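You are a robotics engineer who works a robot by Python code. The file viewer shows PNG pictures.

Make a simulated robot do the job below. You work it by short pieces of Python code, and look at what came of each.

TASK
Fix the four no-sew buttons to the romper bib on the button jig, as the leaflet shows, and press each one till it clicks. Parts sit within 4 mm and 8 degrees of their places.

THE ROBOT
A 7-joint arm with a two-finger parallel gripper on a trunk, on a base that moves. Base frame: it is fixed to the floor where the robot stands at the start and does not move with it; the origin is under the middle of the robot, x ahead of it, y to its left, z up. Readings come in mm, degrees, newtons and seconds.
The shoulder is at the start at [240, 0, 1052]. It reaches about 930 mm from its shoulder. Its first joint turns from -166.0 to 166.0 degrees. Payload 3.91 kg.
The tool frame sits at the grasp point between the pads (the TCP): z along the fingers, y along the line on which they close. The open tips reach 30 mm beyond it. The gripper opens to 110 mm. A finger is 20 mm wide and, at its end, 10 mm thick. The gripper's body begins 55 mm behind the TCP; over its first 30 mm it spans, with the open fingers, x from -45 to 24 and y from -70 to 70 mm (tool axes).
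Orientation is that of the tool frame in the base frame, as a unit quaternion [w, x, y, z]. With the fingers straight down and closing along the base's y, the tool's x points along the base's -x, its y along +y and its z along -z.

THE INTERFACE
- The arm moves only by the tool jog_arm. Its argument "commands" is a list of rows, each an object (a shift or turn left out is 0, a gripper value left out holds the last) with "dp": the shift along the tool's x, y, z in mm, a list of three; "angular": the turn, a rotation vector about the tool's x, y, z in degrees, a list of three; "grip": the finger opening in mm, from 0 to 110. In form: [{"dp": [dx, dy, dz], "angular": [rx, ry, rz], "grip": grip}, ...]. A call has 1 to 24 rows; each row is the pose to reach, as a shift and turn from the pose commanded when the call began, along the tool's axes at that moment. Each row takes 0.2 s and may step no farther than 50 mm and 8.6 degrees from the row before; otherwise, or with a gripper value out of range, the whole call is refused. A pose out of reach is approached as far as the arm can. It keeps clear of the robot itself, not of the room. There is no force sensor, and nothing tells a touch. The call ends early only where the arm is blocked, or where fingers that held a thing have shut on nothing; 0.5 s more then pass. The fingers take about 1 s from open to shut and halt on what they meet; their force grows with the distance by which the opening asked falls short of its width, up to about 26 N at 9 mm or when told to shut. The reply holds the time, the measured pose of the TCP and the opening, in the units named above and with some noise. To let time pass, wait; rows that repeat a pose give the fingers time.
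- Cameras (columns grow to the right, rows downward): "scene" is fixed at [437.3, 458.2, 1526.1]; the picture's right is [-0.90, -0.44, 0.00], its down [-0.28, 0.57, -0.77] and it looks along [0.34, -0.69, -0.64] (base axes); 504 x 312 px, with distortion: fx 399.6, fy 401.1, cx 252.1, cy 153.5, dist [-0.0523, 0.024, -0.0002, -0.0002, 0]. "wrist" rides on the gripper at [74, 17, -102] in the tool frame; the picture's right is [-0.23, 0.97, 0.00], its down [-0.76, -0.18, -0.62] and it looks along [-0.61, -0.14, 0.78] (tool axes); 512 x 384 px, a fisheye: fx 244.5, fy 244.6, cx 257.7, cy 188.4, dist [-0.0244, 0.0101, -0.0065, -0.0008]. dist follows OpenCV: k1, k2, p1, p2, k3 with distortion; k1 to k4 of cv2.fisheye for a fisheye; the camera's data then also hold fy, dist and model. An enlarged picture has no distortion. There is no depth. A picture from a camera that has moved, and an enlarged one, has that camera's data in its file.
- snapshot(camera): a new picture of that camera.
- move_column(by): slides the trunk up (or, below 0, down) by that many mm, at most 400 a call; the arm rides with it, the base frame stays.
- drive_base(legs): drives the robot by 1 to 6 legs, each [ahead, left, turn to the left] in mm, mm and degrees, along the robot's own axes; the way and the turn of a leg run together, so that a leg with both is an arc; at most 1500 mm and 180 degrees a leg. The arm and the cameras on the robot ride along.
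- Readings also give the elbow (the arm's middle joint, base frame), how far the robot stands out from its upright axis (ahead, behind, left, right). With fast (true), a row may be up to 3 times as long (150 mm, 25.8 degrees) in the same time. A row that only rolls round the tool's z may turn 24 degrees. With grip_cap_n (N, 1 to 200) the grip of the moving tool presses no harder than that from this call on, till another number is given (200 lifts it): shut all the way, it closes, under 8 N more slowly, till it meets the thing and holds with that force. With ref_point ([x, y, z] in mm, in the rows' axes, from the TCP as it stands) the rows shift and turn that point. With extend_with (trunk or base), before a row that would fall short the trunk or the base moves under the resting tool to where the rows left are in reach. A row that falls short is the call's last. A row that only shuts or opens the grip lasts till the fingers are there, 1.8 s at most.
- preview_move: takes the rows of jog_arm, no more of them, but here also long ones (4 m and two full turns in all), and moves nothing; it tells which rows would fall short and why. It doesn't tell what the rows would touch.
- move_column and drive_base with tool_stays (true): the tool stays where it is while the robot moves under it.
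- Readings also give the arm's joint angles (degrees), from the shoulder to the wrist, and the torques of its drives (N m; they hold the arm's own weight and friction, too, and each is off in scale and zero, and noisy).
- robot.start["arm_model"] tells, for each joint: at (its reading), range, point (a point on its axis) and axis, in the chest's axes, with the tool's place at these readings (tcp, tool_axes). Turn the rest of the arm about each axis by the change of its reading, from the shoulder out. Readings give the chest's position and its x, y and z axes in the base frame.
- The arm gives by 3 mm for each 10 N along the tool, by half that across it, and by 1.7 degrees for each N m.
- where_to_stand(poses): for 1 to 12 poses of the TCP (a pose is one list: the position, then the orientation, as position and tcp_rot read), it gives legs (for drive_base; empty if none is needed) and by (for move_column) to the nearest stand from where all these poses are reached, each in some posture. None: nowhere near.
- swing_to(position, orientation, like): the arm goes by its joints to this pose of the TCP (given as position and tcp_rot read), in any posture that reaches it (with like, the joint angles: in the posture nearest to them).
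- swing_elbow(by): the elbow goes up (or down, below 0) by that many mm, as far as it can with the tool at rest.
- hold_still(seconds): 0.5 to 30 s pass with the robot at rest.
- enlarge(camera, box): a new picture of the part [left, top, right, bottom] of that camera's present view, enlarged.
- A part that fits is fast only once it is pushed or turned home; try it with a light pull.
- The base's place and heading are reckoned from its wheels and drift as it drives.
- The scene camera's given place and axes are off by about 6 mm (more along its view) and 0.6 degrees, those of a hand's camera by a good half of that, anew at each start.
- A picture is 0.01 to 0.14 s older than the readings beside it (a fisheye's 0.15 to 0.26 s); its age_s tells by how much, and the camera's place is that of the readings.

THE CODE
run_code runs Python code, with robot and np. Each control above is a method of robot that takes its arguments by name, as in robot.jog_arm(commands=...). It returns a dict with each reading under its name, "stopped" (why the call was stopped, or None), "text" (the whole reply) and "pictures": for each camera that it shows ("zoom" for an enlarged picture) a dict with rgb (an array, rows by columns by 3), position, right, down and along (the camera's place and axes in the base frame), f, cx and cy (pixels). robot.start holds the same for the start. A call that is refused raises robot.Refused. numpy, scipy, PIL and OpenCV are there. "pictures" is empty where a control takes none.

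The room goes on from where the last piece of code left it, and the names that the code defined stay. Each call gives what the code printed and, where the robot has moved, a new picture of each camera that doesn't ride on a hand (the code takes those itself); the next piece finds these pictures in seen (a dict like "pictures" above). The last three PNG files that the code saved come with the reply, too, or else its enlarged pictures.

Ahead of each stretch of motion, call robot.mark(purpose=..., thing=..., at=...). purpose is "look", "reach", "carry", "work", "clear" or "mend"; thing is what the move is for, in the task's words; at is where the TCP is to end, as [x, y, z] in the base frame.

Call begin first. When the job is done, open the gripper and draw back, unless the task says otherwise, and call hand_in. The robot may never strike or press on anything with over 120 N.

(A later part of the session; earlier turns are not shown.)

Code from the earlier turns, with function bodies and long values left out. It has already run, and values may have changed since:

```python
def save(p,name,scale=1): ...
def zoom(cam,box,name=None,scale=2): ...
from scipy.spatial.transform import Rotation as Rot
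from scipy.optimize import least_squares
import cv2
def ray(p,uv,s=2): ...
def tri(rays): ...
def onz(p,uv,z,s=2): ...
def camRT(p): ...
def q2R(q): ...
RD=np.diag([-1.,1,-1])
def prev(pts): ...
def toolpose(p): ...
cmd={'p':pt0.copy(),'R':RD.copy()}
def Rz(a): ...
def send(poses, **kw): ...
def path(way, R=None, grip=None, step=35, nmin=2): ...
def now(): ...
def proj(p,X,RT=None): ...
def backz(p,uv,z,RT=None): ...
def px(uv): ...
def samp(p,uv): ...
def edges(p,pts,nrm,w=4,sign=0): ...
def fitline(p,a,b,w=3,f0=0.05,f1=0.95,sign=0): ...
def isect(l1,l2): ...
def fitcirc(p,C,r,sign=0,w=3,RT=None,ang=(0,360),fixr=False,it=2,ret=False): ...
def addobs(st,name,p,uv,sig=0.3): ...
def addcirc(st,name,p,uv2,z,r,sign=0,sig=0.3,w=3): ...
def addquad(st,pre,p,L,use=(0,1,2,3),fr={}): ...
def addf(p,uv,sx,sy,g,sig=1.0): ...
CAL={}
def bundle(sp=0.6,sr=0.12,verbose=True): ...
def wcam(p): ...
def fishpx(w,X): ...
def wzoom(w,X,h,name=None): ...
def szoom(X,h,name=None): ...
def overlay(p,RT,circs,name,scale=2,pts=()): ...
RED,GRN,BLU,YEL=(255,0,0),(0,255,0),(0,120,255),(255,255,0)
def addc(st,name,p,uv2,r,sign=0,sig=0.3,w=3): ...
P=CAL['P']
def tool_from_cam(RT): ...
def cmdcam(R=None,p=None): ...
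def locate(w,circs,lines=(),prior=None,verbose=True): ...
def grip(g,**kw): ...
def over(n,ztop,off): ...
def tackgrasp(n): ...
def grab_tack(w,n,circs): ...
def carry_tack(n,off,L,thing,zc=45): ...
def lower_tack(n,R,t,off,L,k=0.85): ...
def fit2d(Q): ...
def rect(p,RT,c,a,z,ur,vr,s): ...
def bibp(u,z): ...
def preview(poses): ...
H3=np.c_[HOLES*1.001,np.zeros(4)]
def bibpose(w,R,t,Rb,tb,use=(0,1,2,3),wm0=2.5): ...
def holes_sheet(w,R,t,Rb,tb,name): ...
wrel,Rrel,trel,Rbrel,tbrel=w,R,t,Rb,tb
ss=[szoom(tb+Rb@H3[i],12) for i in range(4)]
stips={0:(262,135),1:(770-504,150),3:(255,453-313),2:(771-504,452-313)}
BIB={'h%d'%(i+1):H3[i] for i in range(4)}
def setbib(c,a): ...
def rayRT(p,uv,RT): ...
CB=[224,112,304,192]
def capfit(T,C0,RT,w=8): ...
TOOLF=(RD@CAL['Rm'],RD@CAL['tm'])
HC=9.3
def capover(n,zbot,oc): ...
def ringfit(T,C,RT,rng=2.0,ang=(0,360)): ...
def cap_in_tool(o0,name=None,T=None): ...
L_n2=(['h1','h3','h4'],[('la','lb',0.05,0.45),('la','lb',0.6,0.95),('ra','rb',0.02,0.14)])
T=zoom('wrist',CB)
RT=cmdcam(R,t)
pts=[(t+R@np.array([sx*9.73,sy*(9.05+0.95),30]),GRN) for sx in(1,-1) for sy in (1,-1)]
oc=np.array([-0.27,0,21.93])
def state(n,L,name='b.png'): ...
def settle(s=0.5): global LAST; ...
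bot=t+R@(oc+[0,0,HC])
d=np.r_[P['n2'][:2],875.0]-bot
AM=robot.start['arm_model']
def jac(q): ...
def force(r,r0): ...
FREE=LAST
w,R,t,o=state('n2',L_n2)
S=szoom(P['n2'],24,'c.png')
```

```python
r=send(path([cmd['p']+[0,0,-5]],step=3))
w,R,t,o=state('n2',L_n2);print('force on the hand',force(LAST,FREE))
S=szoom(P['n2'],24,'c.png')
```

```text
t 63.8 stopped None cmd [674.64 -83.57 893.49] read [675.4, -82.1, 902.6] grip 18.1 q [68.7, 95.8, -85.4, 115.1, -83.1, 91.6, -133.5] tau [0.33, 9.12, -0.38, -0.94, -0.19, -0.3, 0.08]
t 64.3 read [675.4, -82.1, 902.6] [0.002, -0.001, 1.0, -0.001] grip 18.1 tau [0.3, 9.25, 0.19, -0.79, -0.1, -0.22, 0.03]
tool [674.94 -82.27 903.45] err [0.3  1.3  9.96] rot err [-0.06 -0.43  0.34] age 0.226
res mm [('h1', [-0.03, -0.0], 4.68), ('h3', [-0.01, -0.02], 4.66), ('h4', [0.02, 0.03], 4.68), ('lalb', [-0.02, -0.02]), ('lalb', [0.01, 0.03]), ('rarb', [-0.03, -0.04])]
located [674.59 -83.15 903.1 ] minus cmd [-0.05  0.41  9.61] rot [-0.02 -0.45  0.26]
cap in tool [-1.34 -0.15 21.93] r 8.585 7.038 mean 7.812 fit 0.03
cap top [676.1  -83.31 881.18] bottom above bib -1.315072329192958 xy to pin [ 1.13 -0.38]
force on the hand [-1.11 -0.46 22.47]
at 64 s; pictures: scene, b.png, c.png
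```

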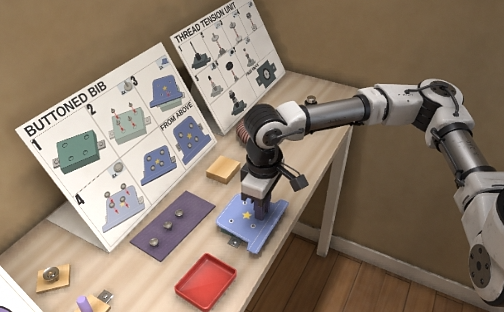

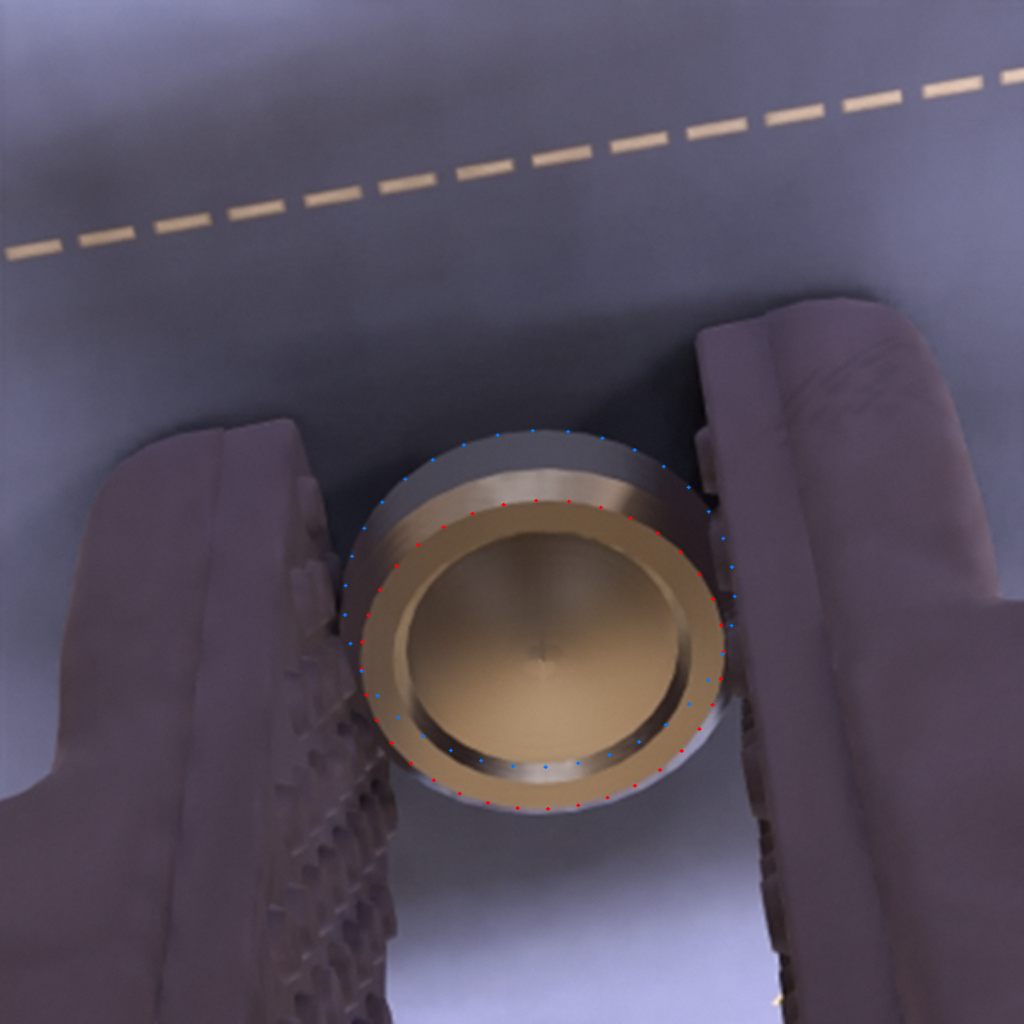

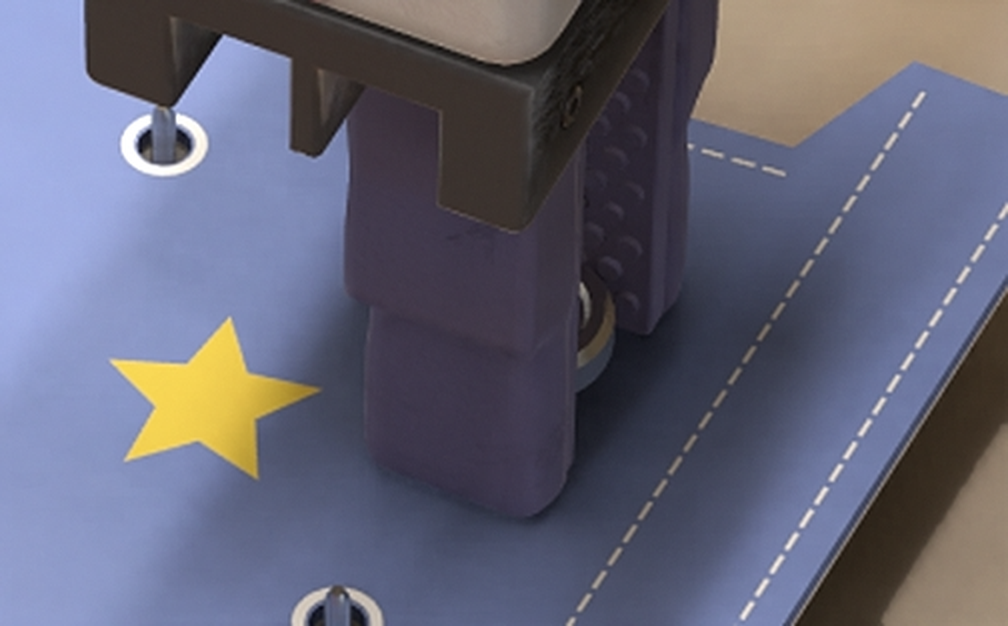

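```python
def bibscene(ids=(1,2,3,4)):
    out={}
    for i in ids:
        s=szoom(P['h%d'%i],12);C,rr,e=fitcirc(s,P['h%d'%i],4.68,-1,12,CAL['c']['s'],it=4);out[i]=C;print('scene eyelet',i,C-P['h%d'%i],round(rr,2),round(e,3))
    return out
bibscene((3,4))
SA=szoom([660,-95,873],36,'a.png')
r=send(path([np.r_[cmd['p'][:2],905.2]],step=4.5))
w=settle();print('force on the hand',force(LAST,FREE))
o=cap_in_tool(oc,'b.png')
bibscene((3,4))
SB=szoom([660,-95,873],36,'c.png')
```

```text
scene eyelet 3 [-0.07 -0.05  0.  ] 4.65 0.017
scene eyelet 4 [-0.14 -0.1   0.  ] 4.67 0.018
t 65.4 stopped None cmd [674.64 -83.57 905.2 ] read [675.3, -83.7, 904.0] grip 18.1 q [68.7, 96.1, -85.0, 115.0, -82.4, 92.0, -133.6] tau [0.69, 14.75, 8.5, -2.15, 0.0, 0.01, 0.01]
t 65.9 read [675.4, -83.7, 904.0] [0.0, -0.001, 1.0, -0.001] grip 18.1 tau [0.92, 14.33, 8.7, -1.76, -0.04, -0.09, 0.06]
tool [675.51 -82.97 904.92] err [ 0.87  0.6  -0.28] rot err [-0.06 -0.02  0.35] age 0.23
force on the hand [-0.42 -0.13 -0.24]
cap in tool [-1.34 -0.15 21.93] r 8.589 7.043 mean 7.816 fit 0.03
scene eyelet 3 [ 0.6  -1.27  0.  ] 4.65 0.034
scene eyelet 4 [ 0.18 -0.56  0.  ] 4.66 0.039
at 66 s; pictures: scene, a.png, b.png, c.png
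```

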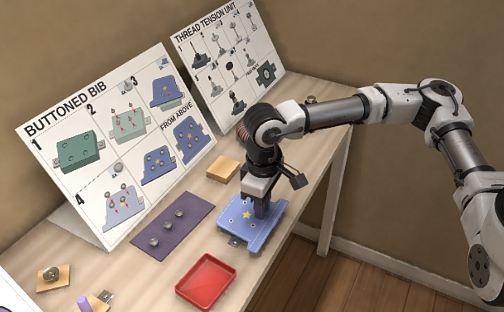

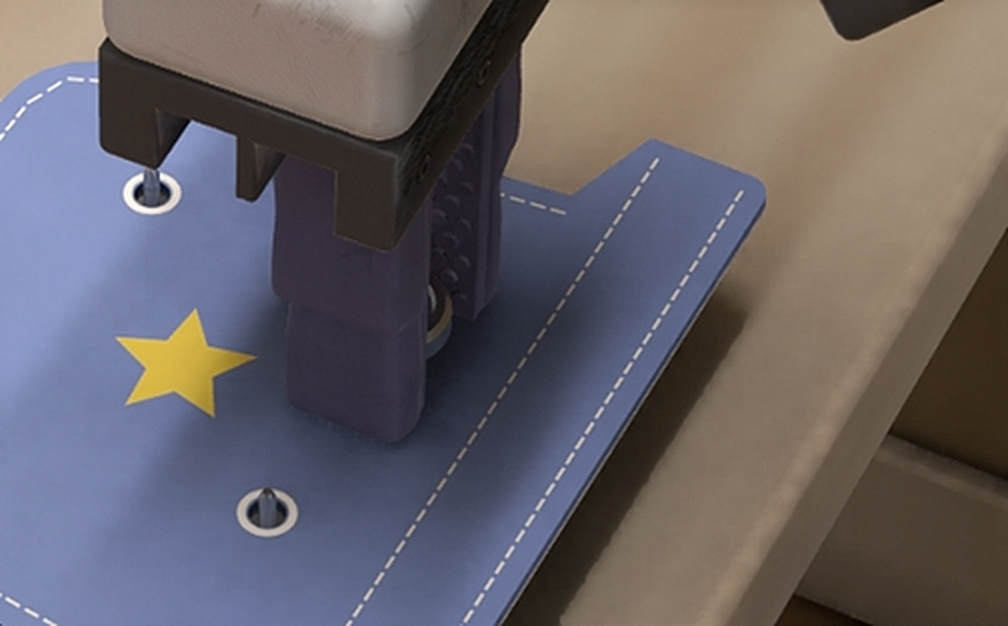

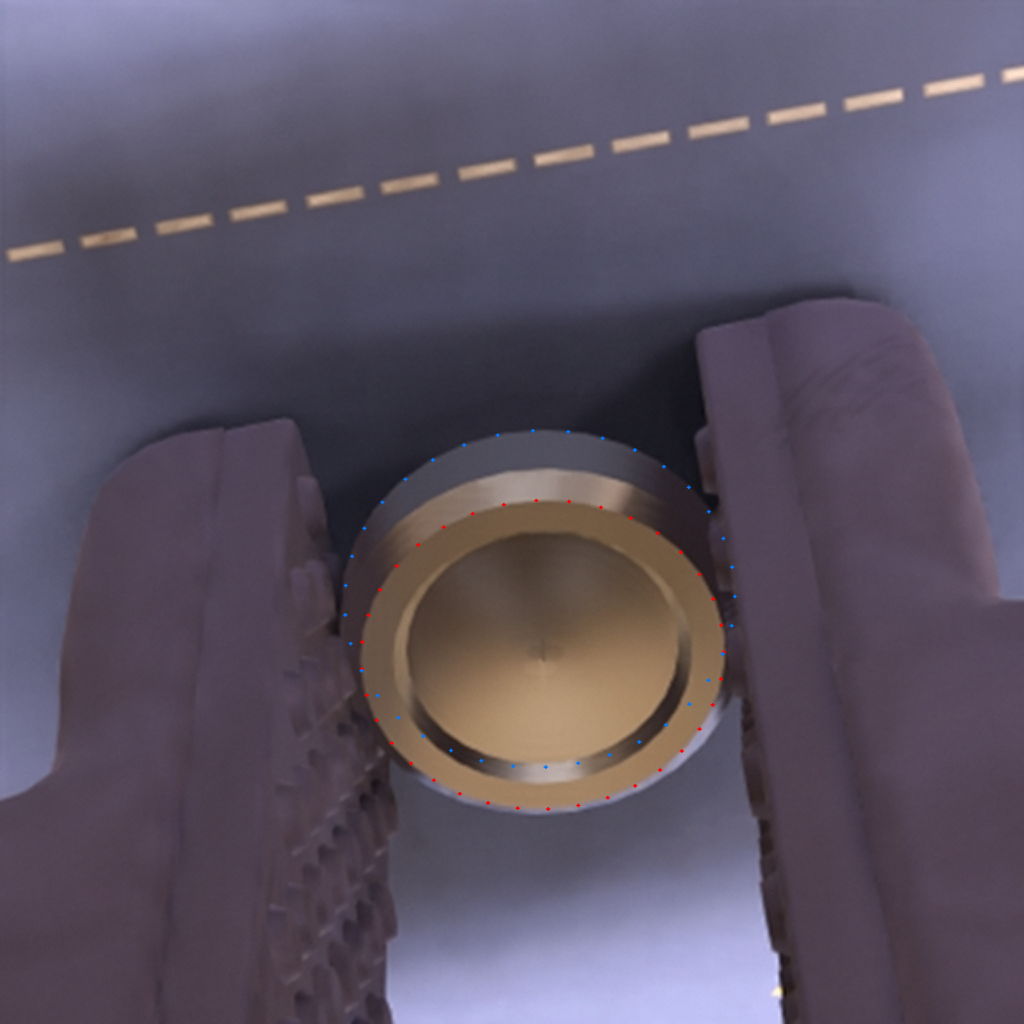

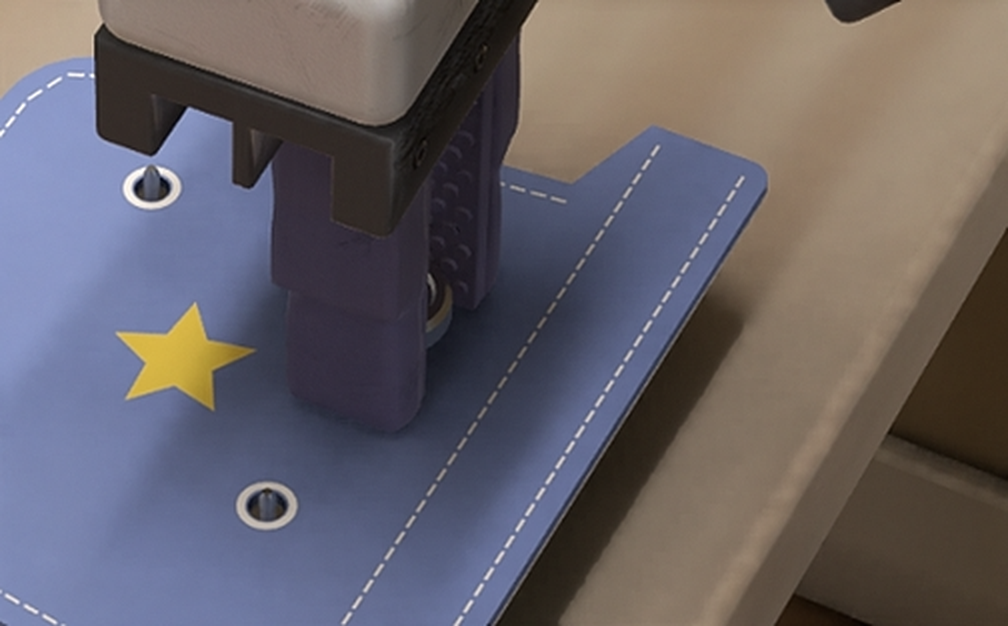

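```python
def release_cap(z,thing):
    robot.mark(purpose='clear',thing=thing,at=[float(v) for v in np.r_[cmd['p'][:2],z]])
    r=send(path([np.r_[cmd['p'][:2],z]],step=4))
    r=grip(30)
def reach_cap(n,thing):
    tg=np.r_[P[n][:2],888.4]
    robot.mark(purpose='reach',thing=thing,at=[float(v) for v in tg])
    c0=cmd['p']
    r=send(path([c0+[0,0,52],c0+[8,4,48],tg+[0,0,55],tg+[0,0,52],tg],step=36))
    w=settle();save(w,'a.png',2)
    return w
release_cap(903.8,'first button cap')
w=reach_cap('c2','second button cap')
o=cap_in_tool([0,0,24],'b.png')
E=bibscene((1,3,4))
S=szoom([700,-64,875],30,'c.png')
```

```text
t 66.6 stopped None cmd [674.64 -83.57 903.8 ] read [675.4, -83.6, 904.9] grip 18.1 q [68.7, 96.0, -85.1, 115.0, -82.6, 91.9, -133.6] tau [0.82, 13.82, 8.62, -1.19, -0.13, -0.17, 0.06]
t 67.3 stopped None cmd [674.64 -83.57 903.8 ] read [675.4, -83.6, 904.9] grip 29.6 q [68.7, 96.0, -85.1, 115.0, -82.6, 91.9, -133.6] tau [1.07, 14.81, 8.59, -1.87, -0.03, -0.05, 0.01]
t 69.9 stopped None cmd [846.1 -12.3 888.4] read [846.0, -11.8, 890.1] grip 29.6 q [39.7, 95.1, -90.1, 77.0, -85.1, 91.1, -142.8] tau [1.0, 19.3, 8.61, -0.72, -0.1, -0.03, 0.09]
t 70.4 read [845.9, -11.9, 890.2] [0.001, -0.001, 1.0, -0.001] grip 29.6 tau [0.8, 19.99, 8.64, -1.36, -0.03, -0.05, 0.07]
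tool [846.89 -11.68 888.69] err [0.79 0.62 0.29] rot err [-0.11 -0.14  0.25] age 0.241
cap in tool [-0.06 -0.8  24.  ] r 8.485 6.943 mean 7.714 fit 0.024
scene eyelet 1 [-0.11 -0.12  0.  ] 4.67 0.021
scene eyelet 3 [-0.   -0.17  0.  ] 4.66 0.014
scene eyelet 4 [-0.09 -0.19  0.  ] 4.67 0.016
at 70 s; pictures: scene, a.png, b.png, c.png
```

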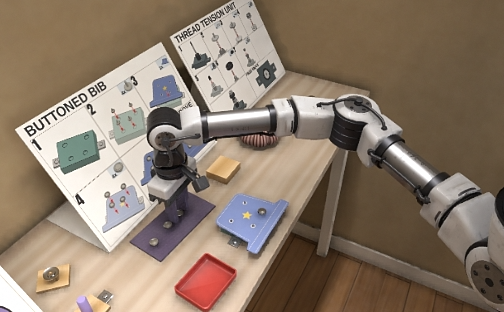

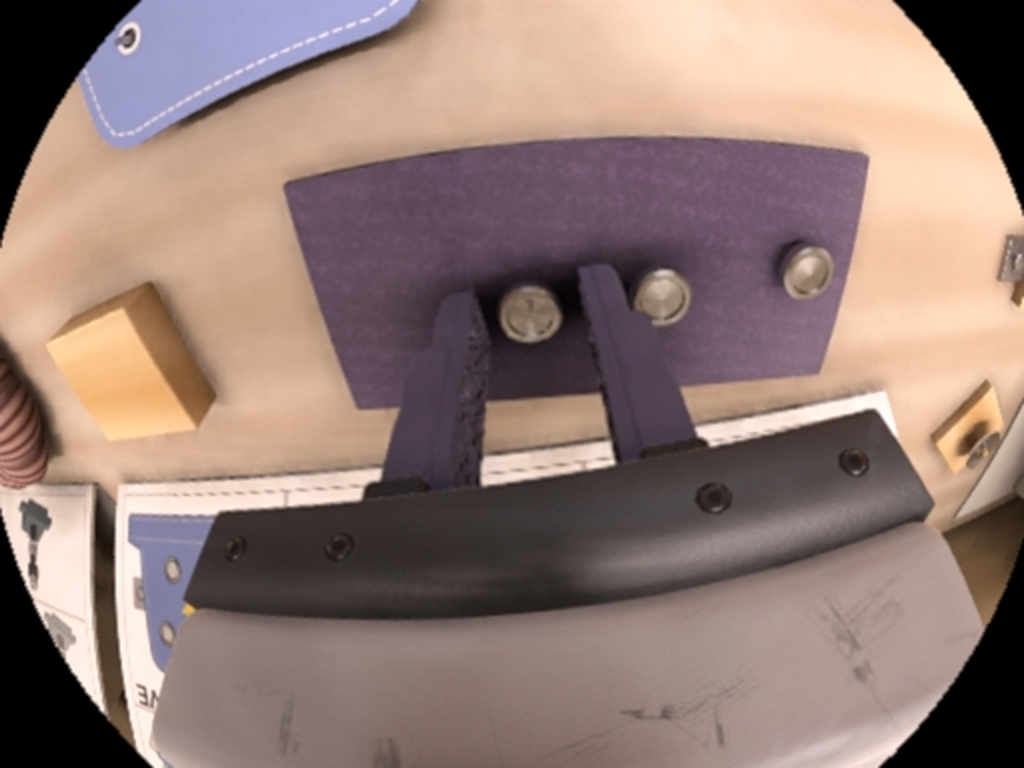

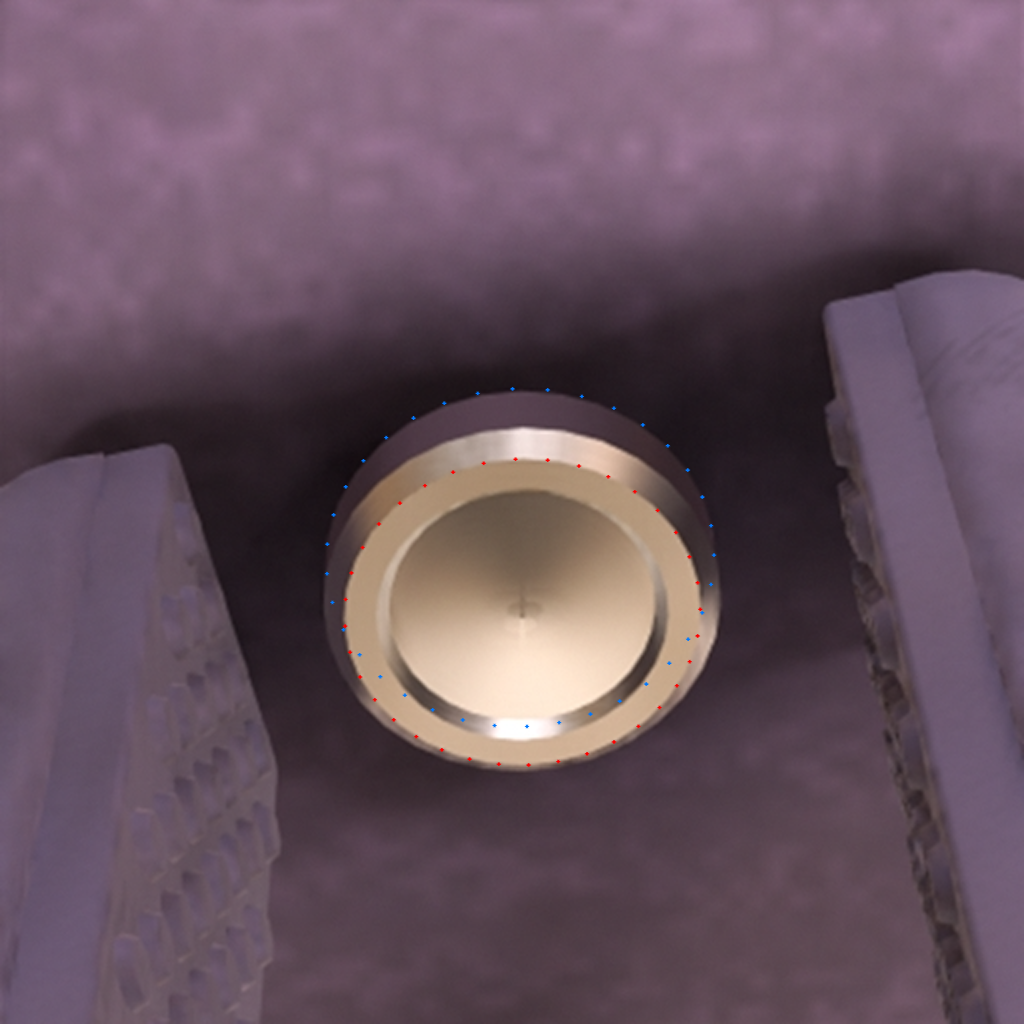

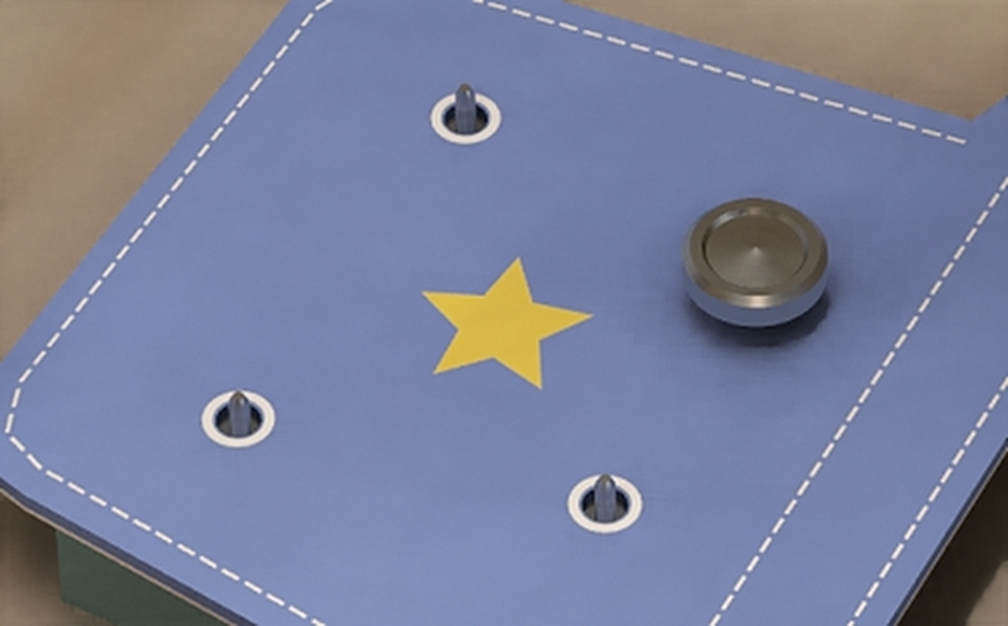

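```python
HC=9.6
def pinshift(ids):
    for i in ids:
        s=szoom(tbrel+Rbrel@H3[i-1],12);u=np.array(stips[i-1])
        a=cv2.resize(ss[i-1]['rgb'][u[1]-6:u[1]+12,u[0]-11:u[0]+12],None,fx=4,fy=4,interpolation=cv2.INTER_CUBIC)
        b=cv2.resize(s['rgb'][u[1]-14:u[1]+20,u[0]-19:u[0]+20],None,fx=4,fy=4,interpolation=cv2.INTER_CUBIC)
        m=cv2.matchTemplate(b,a,cv2.TM_CCOEFF_NORMED);k=np.unravel_index(m.argmax(),m.shape);du=np.array([k[1],k[0]])/4-8
        print('pin',i,'shift',backz(s,u+du,879,CAL['c']['s'])-backz(s,u,879,CAL['c']['s']),round(float(m.max()),2))
pinshift((1,3,4))
setbib([700.74,-64.6,873.2],-2.37)
for i in (1,3,4): P['n%d'%i]=P['n%d'%i]+[-0.06,0.1,0]
def carry_cap(o,n,L,thing):
    global oc
    r=grip(0)
    assert 15<r['grip_width']<20
    oc=np.array([o[0],0,o[2]])
    tg=capover(n,881.5,oc)
    robot.mark(purpose='carry',thing=thing,at=[float(v) for v in capover(n,873.2,oc)])
    c0=cmd['p']
    r=send(path([c0+[0,0,58],c0+[-10,-4,58],tg+[0,0,32],tg],step=40))
    w=settle();save(w,'a.png',2)
    T=zoom('wrist',CB)
    C,ro,ri,e=ringfit(T,RD@oc,TOOLF);Cd=TOOLF[1]+(C-TOOLF[1])*7.714/((ro+ri)/2)
    print('cap in tool',RD.T@C,'by size',RD.T@Cd,e)
    oc=RD.T@(C+Cd)/2
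    R,t=locate(w,*L)
    bot=t+R@(oc+[0,0,HC]);print('cap bottom',bot,'pin',P[n],'diff',bot-P[n])
    overlay(T,cmdcam(R,t),[(t+R@oc,8.49,RED),(P['h'+n[1]],4.68,GRN)],'b.png')
    return R,t
L_n3=(['h1'],[('la','lb',0.03,0.3),('ra','rb',0.05,0.45),('ra','rb',0.55,0.95),('ua','ub',0.0,0.25)])
R,t=carry_cap(o,'n3',L_n3,'second button cap')
```

```text
pin 1 shift [-0.07 -0.03  0.  ] 0.83
pin 3 shift [ 0.04 -0.08  0.  ] 0.98
pin 4 shift [ 0.01 -0.1   0.  ] 0.84
t 71.2 stopped None cmd [846.1 -12.3 888.4] read [845.9, -11.9, 890.3] grip 18.0 q [39.7, 95.1, -90.1, 77.0, -85.1, 91.1, -142.8] tau [0.83, 19.55, 8.76, -1.25, 0.0, -0.01, 0.05]
t 73.4 stopped None cmd [677.26 -43.17 915.1 ] read [676.7, -42.7, 914.4] grip 18.0 q [63.8, 96.7, -83.9, 115.5, -81.4, 92.7, -128.0] tau [1.0, 14.02, 8.72, -1.72, -0.05, -0.11, 0.05]
t 73.9 read [676.8, -42.7, 914.6] [0.0, -0.001, 1.0, -0.001] grip 18.0 tau [0.42, 14.57, 8.82, -1.9, -0.03, -0.05, 0.0]
tool [677.06 -42.66 914.13] err [-0.2   0.51 -0.97] rot err [-0.05 -0.1   0.34] age 0.25
cap in tool [-0.31  0.01 24.  ] by size [-0.02  0.05 23.51] 0.031015607214302854
res mm [('h1', [-0.04, 0.1], 4.78), ('lalb', [-0.04, -0.04]), ('rarb', [-0.04, -0.02]), ('rarb', [-0.0, 0.0]), ('uaub', [-0.18, -0.07])]
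located [676.56 -42.57 914.41] minus cmd [-0.71  0.6  -0.69] rot [ 0.   -0.05  0.24]
cap bottom [676.75 -42.54 881.05] pin [677.32 -43.17 879.1 ] diff [-0.57  0.63  1.95]
at 74 s; pictures: scene, a.png, b.png
```

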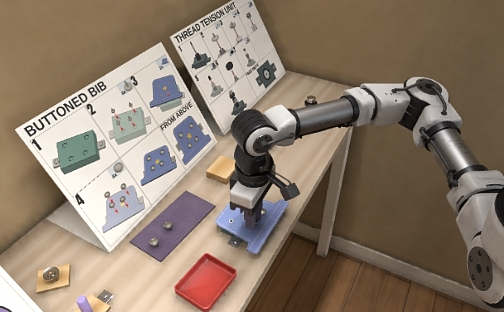

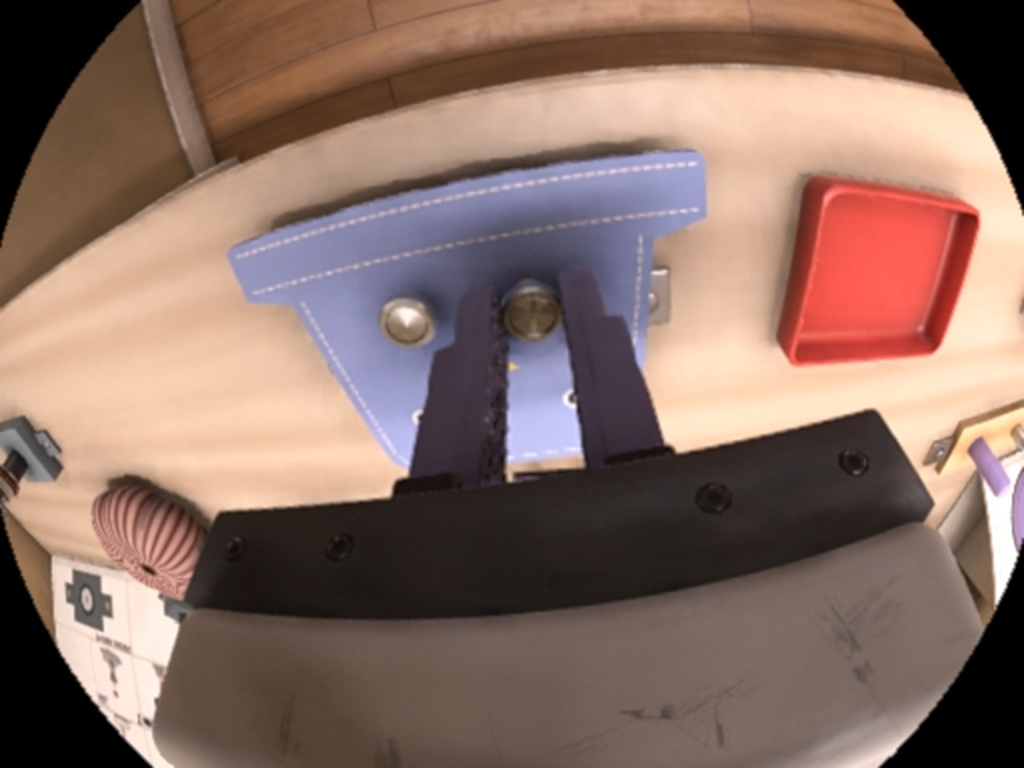

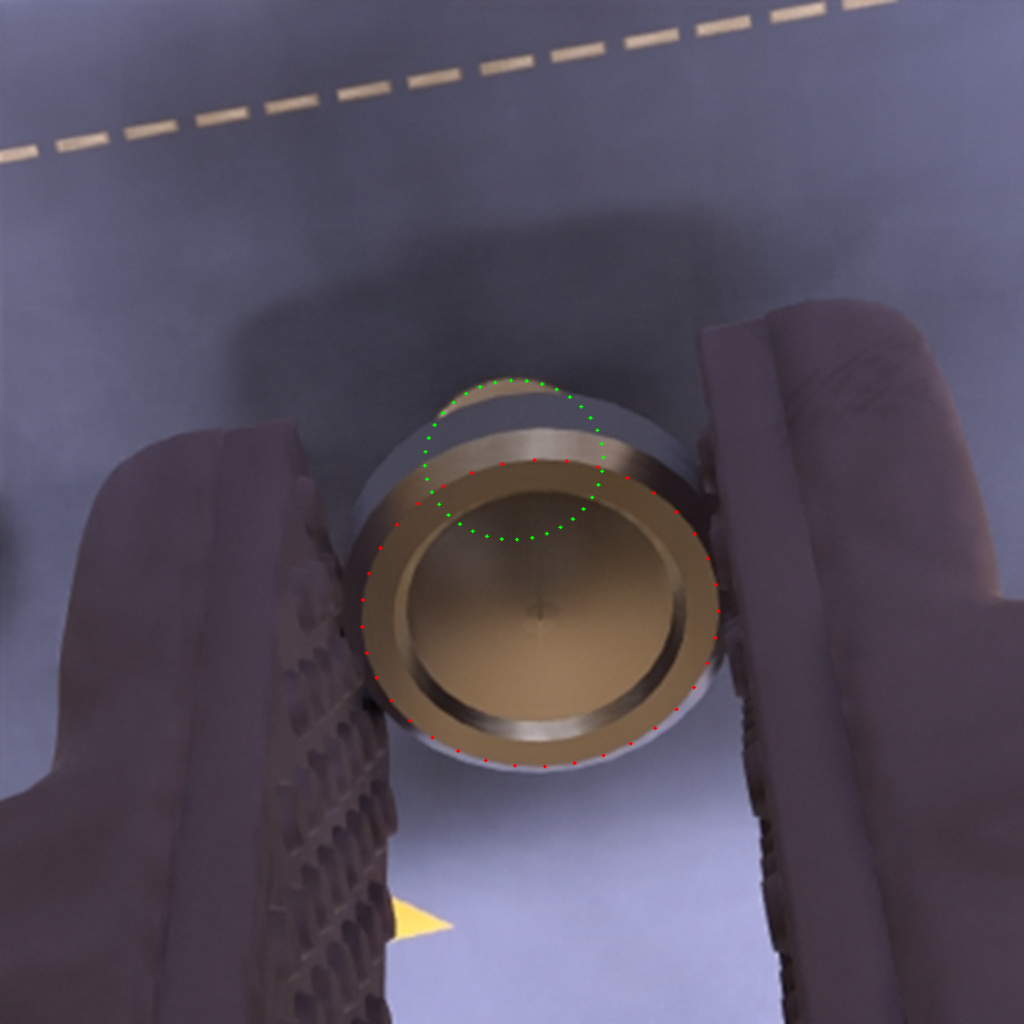

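```python
BIB.update(rc=np.array([-42,-80.,0]),lc=np.array([-42,80.,0]))
for k in ('rc','lc'): P[k]=CAL['bib'][1]+CAL['bib'][0]@BIB[k]
L_n3=([],[('la','lb',0.03,0.3),('ra','rb',0.05,0.45),('ra','rb',0.55,0.95),('ua','ub',0.5,0.8),('ra','rc',0.15,0.85),('la','lc',0.15,0.85)])
w=now();R,t=locate(w,*L_n3)
z=wzoom(w,np.r_[P['n2'][:2],883],34);print('first button',ringfit(z,np.r_[P['n2'][:2],882.9],cmdcam(R,t)))
def onto_pin(n,R,t,L):
    global FREE
    bot=t+R@(oc+[0,0,HC]);d=np.r_[P[n][:2],875.0]-bot;d[:2]*=0.85;print('move',d)
    assert np.abs(d[:2]).max()<1.6
    r=send(path([cmd['p']+[d[0],d[1],-0.5],cmd['p']+[d[0],d[1],-2],cmd['p']+d],step=2.8))
    out=state(n,L);FREE=LAST;return out
w,R,t,o=onto_pin('n3',R,t,L_n3)
```

```text
tool [677.06 -42.66 914.13] err [-0.2   0.51 -0.97] rot err [-0.05 -0.1   0.34] age 0.25
res mm [('lalb', [0.01, 0.01]), ('rarb', [-0.0, -0.0]), ('rarb', [0.01, -0.01]), ('uaub', [0.01, 0.02]), ('rarc', [0.05, 0.02]), ('lalc', [0.02, 0.02])]
located [676.82 -42.55 914.36] minus cmd [-0.44  0.61 -0.74] rot [ 0.   -0.12  0.25]
first button (array([675.33, -83.37, 882.9 ]), np.float64(8.489176557078913), np.float64(6.952339840101823), np.float64(0.021159473737383916))
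move [ 0.22 -0.55 -6.  ]
t 74.9 stopped None cmd [677.49 -43.72 909.1 ] read [678.0, -44.0, 909.8] grip 18.0 q [63.9, 96.3, -84.4, 115.5, -82.0, 92.3, -128.1] tau [0.73, 13.96, 8.46, -1.49, -0.14, -0.15, 0.03]
t 75.4 read [677.9, -44.0, 909.6] [0.001, -0.001, 1.0, -0.001] grip 18.0 tau [0.83, 14.3, 8.85, -1.69, -0.04, -0.01, 0.05]
tool [677.43 -43.56 908.58] err [-0.06  0.16 -0.52] rot err [-0.08 -0.06  0.14] age 0.254
res mm [('lalb', [0.03, 0.01]), ('rarb', [0.0, -0.02]), ('rarb', [-0.0, -0.04]), ('uaub', [0.07, 0.08]), ('rarc', [0.02, 0.0]), ('lalc', [-0.04, -0.04])]
located [677.33 -43.26 909.31] minus cmd [-0.15  0.46  0.21] rot [-0.06 -0.16  0.2 ]
cap in tool [-0.18  0.03 23.76] r 8.509 6.945 mean 7.727 fit 0.033
cap top [677.58 -43.25 885.55] bottom above bib 2.753317005359122 xy to pin [ 0.26 -0.08]
at 75 s; pictures: scene, b.png
```

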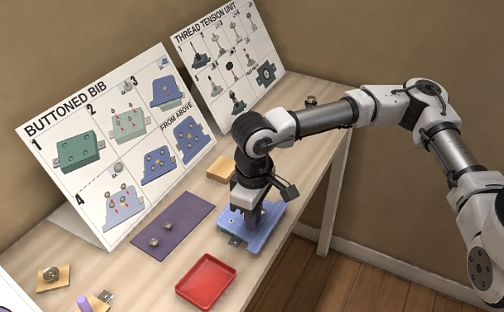

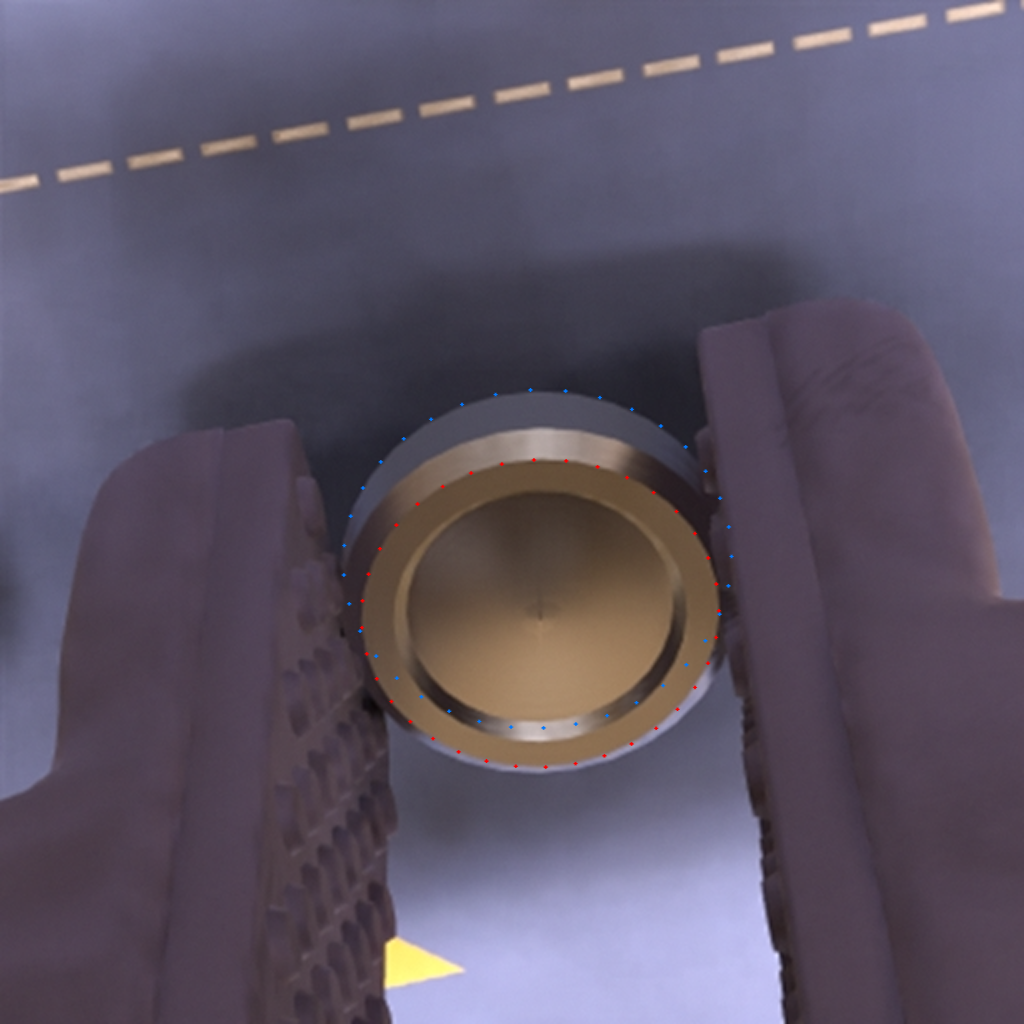

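```python
def press(n,L,R,t,o,thing,over=9.0):
    gap=(t+R@o)[2]-HC-873.2
    robot.mark(purpose='work',thing=thing,at=[float(v) for v in cmd['p']-[0,0,gap]])
    r=send(path([cmd['p']+[0,0,-gap-over]],step=3.2));print('force at end',force(r,FREE))
    w,R,t,o2=state(n,L);print('force on the hand',force(LAST,FREE))
    cam=CAL['tm'];s=(o[0]-cam[0])/(o2[0]-cam[0]);o3=cam+(o2-cam)*s
    print('slip',o[2]-o3[2],'true top',t+R@o3)
    return w,R,t,o3
w,R,t,o=press('n3',L_n3,R,t,o,'second button cap')
Tpress=zoom('wrist',CB)
```

```text
t 76.9 stopped None cmd [677.49 -43.72 897.35] read [677.2, -43.8, 903.0] grip 18.2 q [63.9, 95.9, -85.2, 115.7, -82.9, 91.7, -127.9] tau [-0.07, 11.5, 3.53, -1.21, -0.01, -0.26, -0.08]
force at end [-0.69 -0.95 13.94]
t 77.4 read [677.2, -43.8, 903.1] [0.002, -0.002, 1.0, -0.001] grip 18.1 tau [0.46, 11.34, 3.75, -1.02, -0.08, -0.32, 0.0]
tool [677.98 -43.21 903.87] err [0.49 0.51 6.52] rot err [-0.14 -0.42  0.19] age 0.242
res mm [('lalb', [0.03, 0.02]), ('rarb', [0.02, -0.01]), ('rarb', [-0.01, -0.06]), ('uaub', [-0.06, 0.25]), ('rarc', [0.04, 0.02]), ('lalc', [-0.01, -0.0])]
located [677.54 -43.11 903.07] minus cmd [0.06 0.6  5.73] rot [-0.07 -0.48  0.17]
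cap in tool [-2.02 -0.46 23.76] r 8.613 7.044 mean 7.829 fit 0.037
cap top [679.76 -43.6  879.33] bottom above bib -3.465265114576141 xy to pin [ 2.44 -0.43]
force on the hand [-0.98 -0.85 13.89]
slip 2.985428992097688 true top [677.9  -43.29 882.3 ]
at 77 s; pictures: scene, b.png
```

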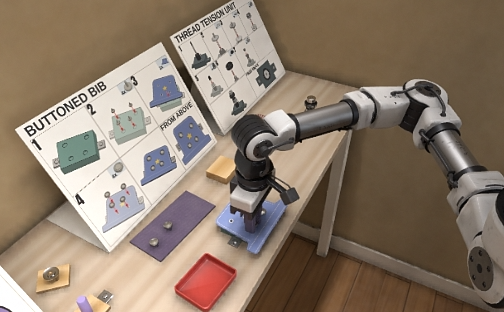

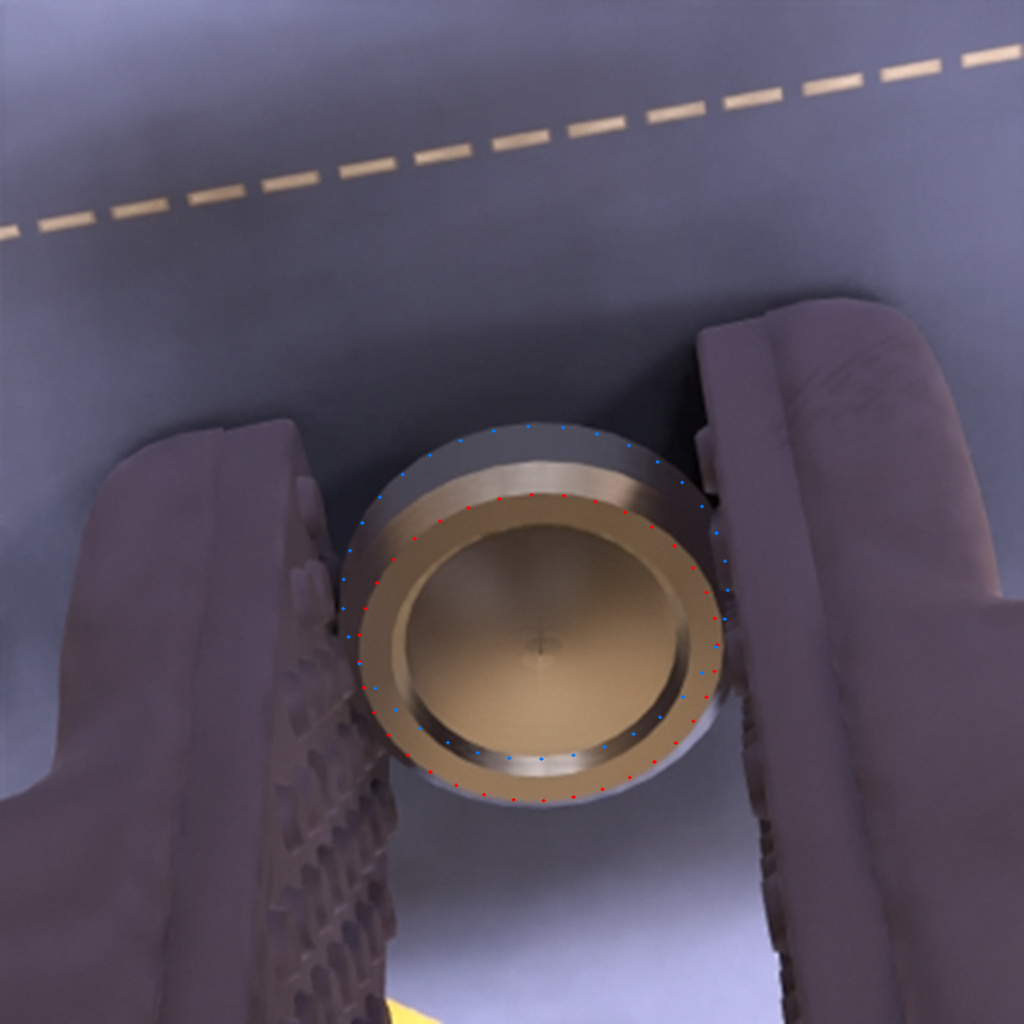

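```python
def bysize(T,o0):
    C,ro,ri,e=ringfit(T,RD@np.array(o0,float),TOOLF);Cd=TOOLF[1]+(C-TOOLF[1])*7.722/((ro+ri)/2)
    print('cap in tool',RD.T@C,'by size',RD.T@Cd,round(e,3));return RD.T@Cd
ob=bysize(Tpress,[0,0,20.4]);print('top',t+R@ob)
SA=szoom([680,-55,873],42,'a.png')
def pull(z=905.0):
    r=send(path([np.r_[cmd['p'][:2],z]],step=4.5))
    w=settle();print('force on the hand',force(LAST,FREE))
    T=zoom('wrist',CB,'b.png');bysize(T,[0,0,20.4]);return w,T
w,T=pull()
SB=szoom([680,-55,873],42,'c.png')
```

```text
cap in tool [-0.04  0.02 20.4 ] by size [-0.13  0.01 20.55] 0.035
top [677.84 -43.13 882.53]
t 78.2 stopped None cmd [677.49 -43.72 905.  ] read [678.6, -42.0, 905.0] grip 18.1 q [63.8, 96.1, -84.9, 115.6, -82.4, 92.0, -128.1] tau [0.77, 14.83, 8.4, -1.94, 0.04, 0.0, 0.03]
t 78.7 read [678.7, -42.1, 904.9] [0.001, -0.002, 1.0, -0.001] grip 18.1 tau [0.72, 14.47, 8.79, -1.57, -0.06, -0.02, 0.02]
tool [678.24 -44.   905.24] err [ 0.75 -0.29  0.24] rot err [-0.09 -0.1   0.29] age 0.229
force on the hand [-0.06 -0.02 -0.03]
cap in tool [-0.02  0.02 20.4 ] by size [-0.06  0.01 20.47] 0.031
at 79 s; pictures: scene, a.png, b.png, c.png
```

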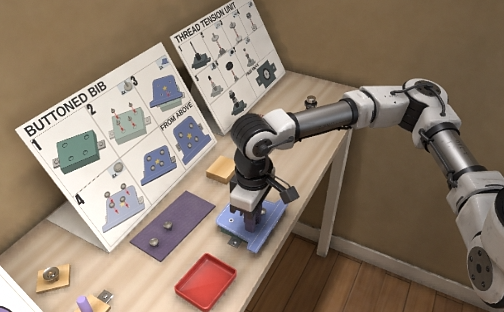

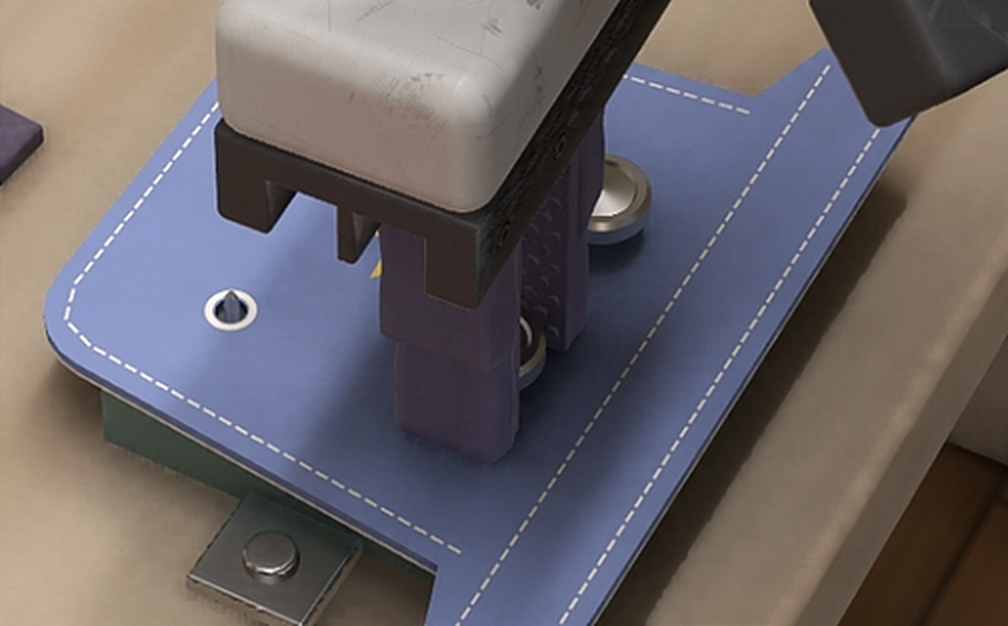

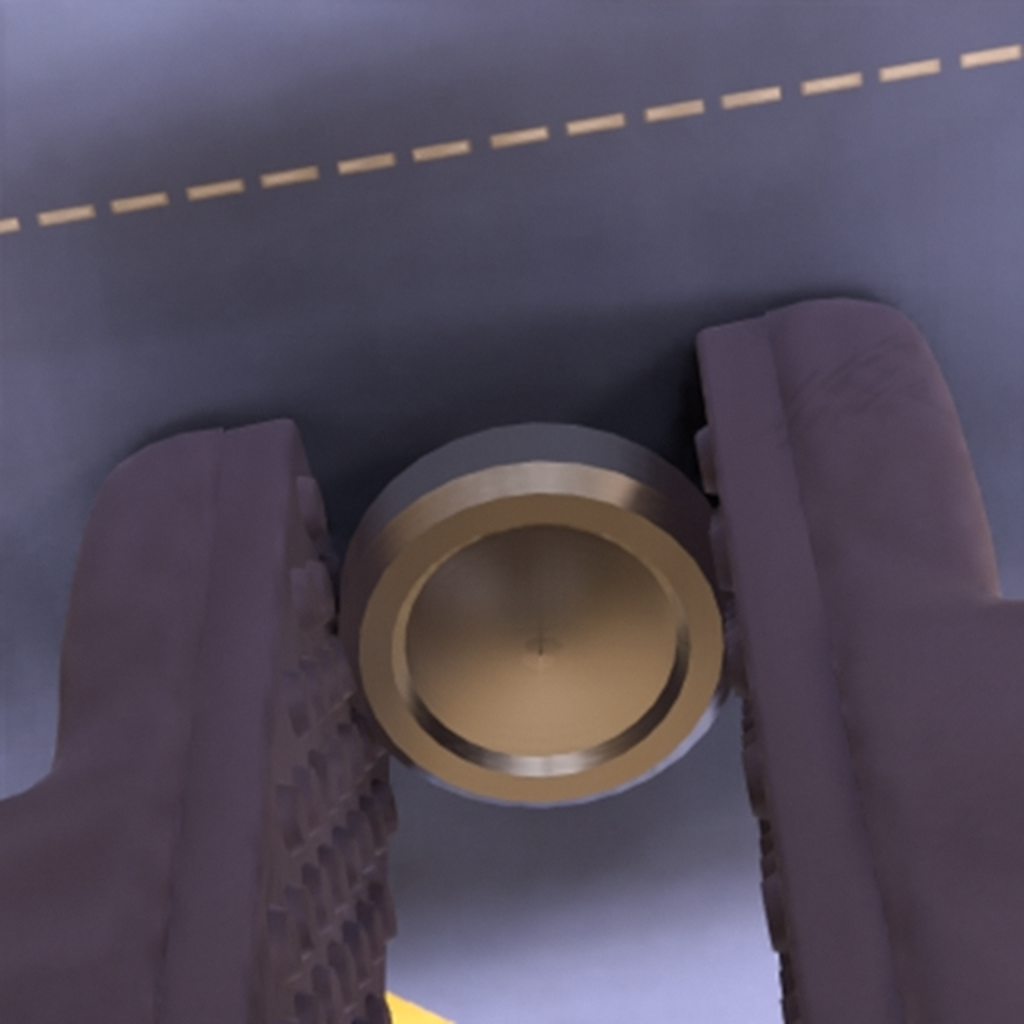

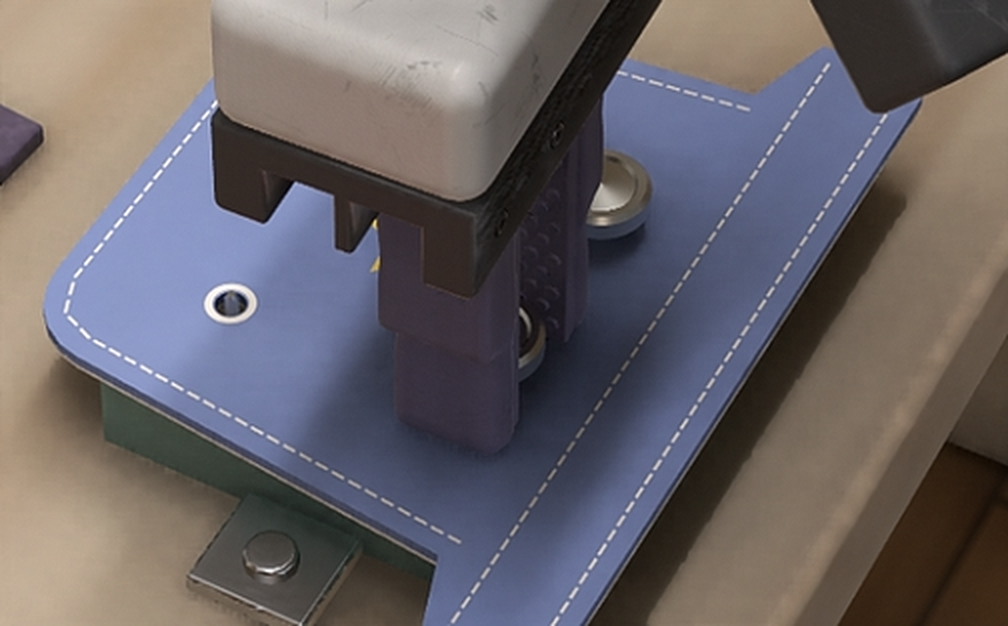

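```python
release_cap(903.6,'second button cap')
w=reach_cap('c3','third button cap')
o=cap_in_tool([0,0,24],'b.png');ob=bysize(zoom('wrist',CB),o)
E=bibscene((1,4));pinshift((1,4))
S=szoom([700,-64,875],30,'c.png')
```

```text
t 79.4 stopped None cmd [677.49 -43.72 903.6 ] read [677.5, -44.0, 904.2] grip 18.1 q [63.9, 96.0, -85.1, 115.7, -82.6, 91.9, -128.0] tau [0.45, 14.03, 8.55, -2.0, -0.1, -0.11, 0.05]
t 80.2 stopped None cmd [677.49 -43.72 903.6 ] read [677.5, -43.9, 904.2] grip 29.8 q [63.9, 96.0, -85.1, 115.7, -82.6, 91.9, -128.0] tau [1.17, 14.52, 8.55, -1.5, -0.06, -0.02, 0.04]
t 82.9 stopped None cmd [848.5  27.3 888.4] read [849.2, 26.8, 888.6] grip 29.8 q [35.6, 94.9, -90.0, 76.1, -85.3, 91.2, -139.6] tau [0.75, 19.61, 8.69, -0.99, -0.13, -0.13, 0.07]
t 83.4 read [849.2, 26.8, 888.5] [0.001, -0.002, 1.0, -0.001] grip 29.8 tau [0.62, 19.99, 8.6, -1.24, -0.06, -0.01, 0.09]
tool [848.34  26.85 888.53] err [-0.16 -0.45  0.13] rot err [-0.03 -0.11  0.24] age 0.224
cap in tool [-0.56  0.1  24.  ] r 8.545 6.975 mean 7.76 fit 0.023
cap in tool [-0.56  0.1  24.  ] by size [-0.19  0.16 23.39] 0.024
scene eyelet 1 [-0.52 -0.22  0.  ] 4.67 0.022
scene eyelet 4 [-0.49 -0.28  0.  ] 4.67 0.014
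pin 1 shift [-0.07 -0.03  0.  ] 0.8
pin 4 shift [-0.02 -0.11  0.  ] 0.81
at 83 s; pictures: scene, a.png, b.png, c.png
```

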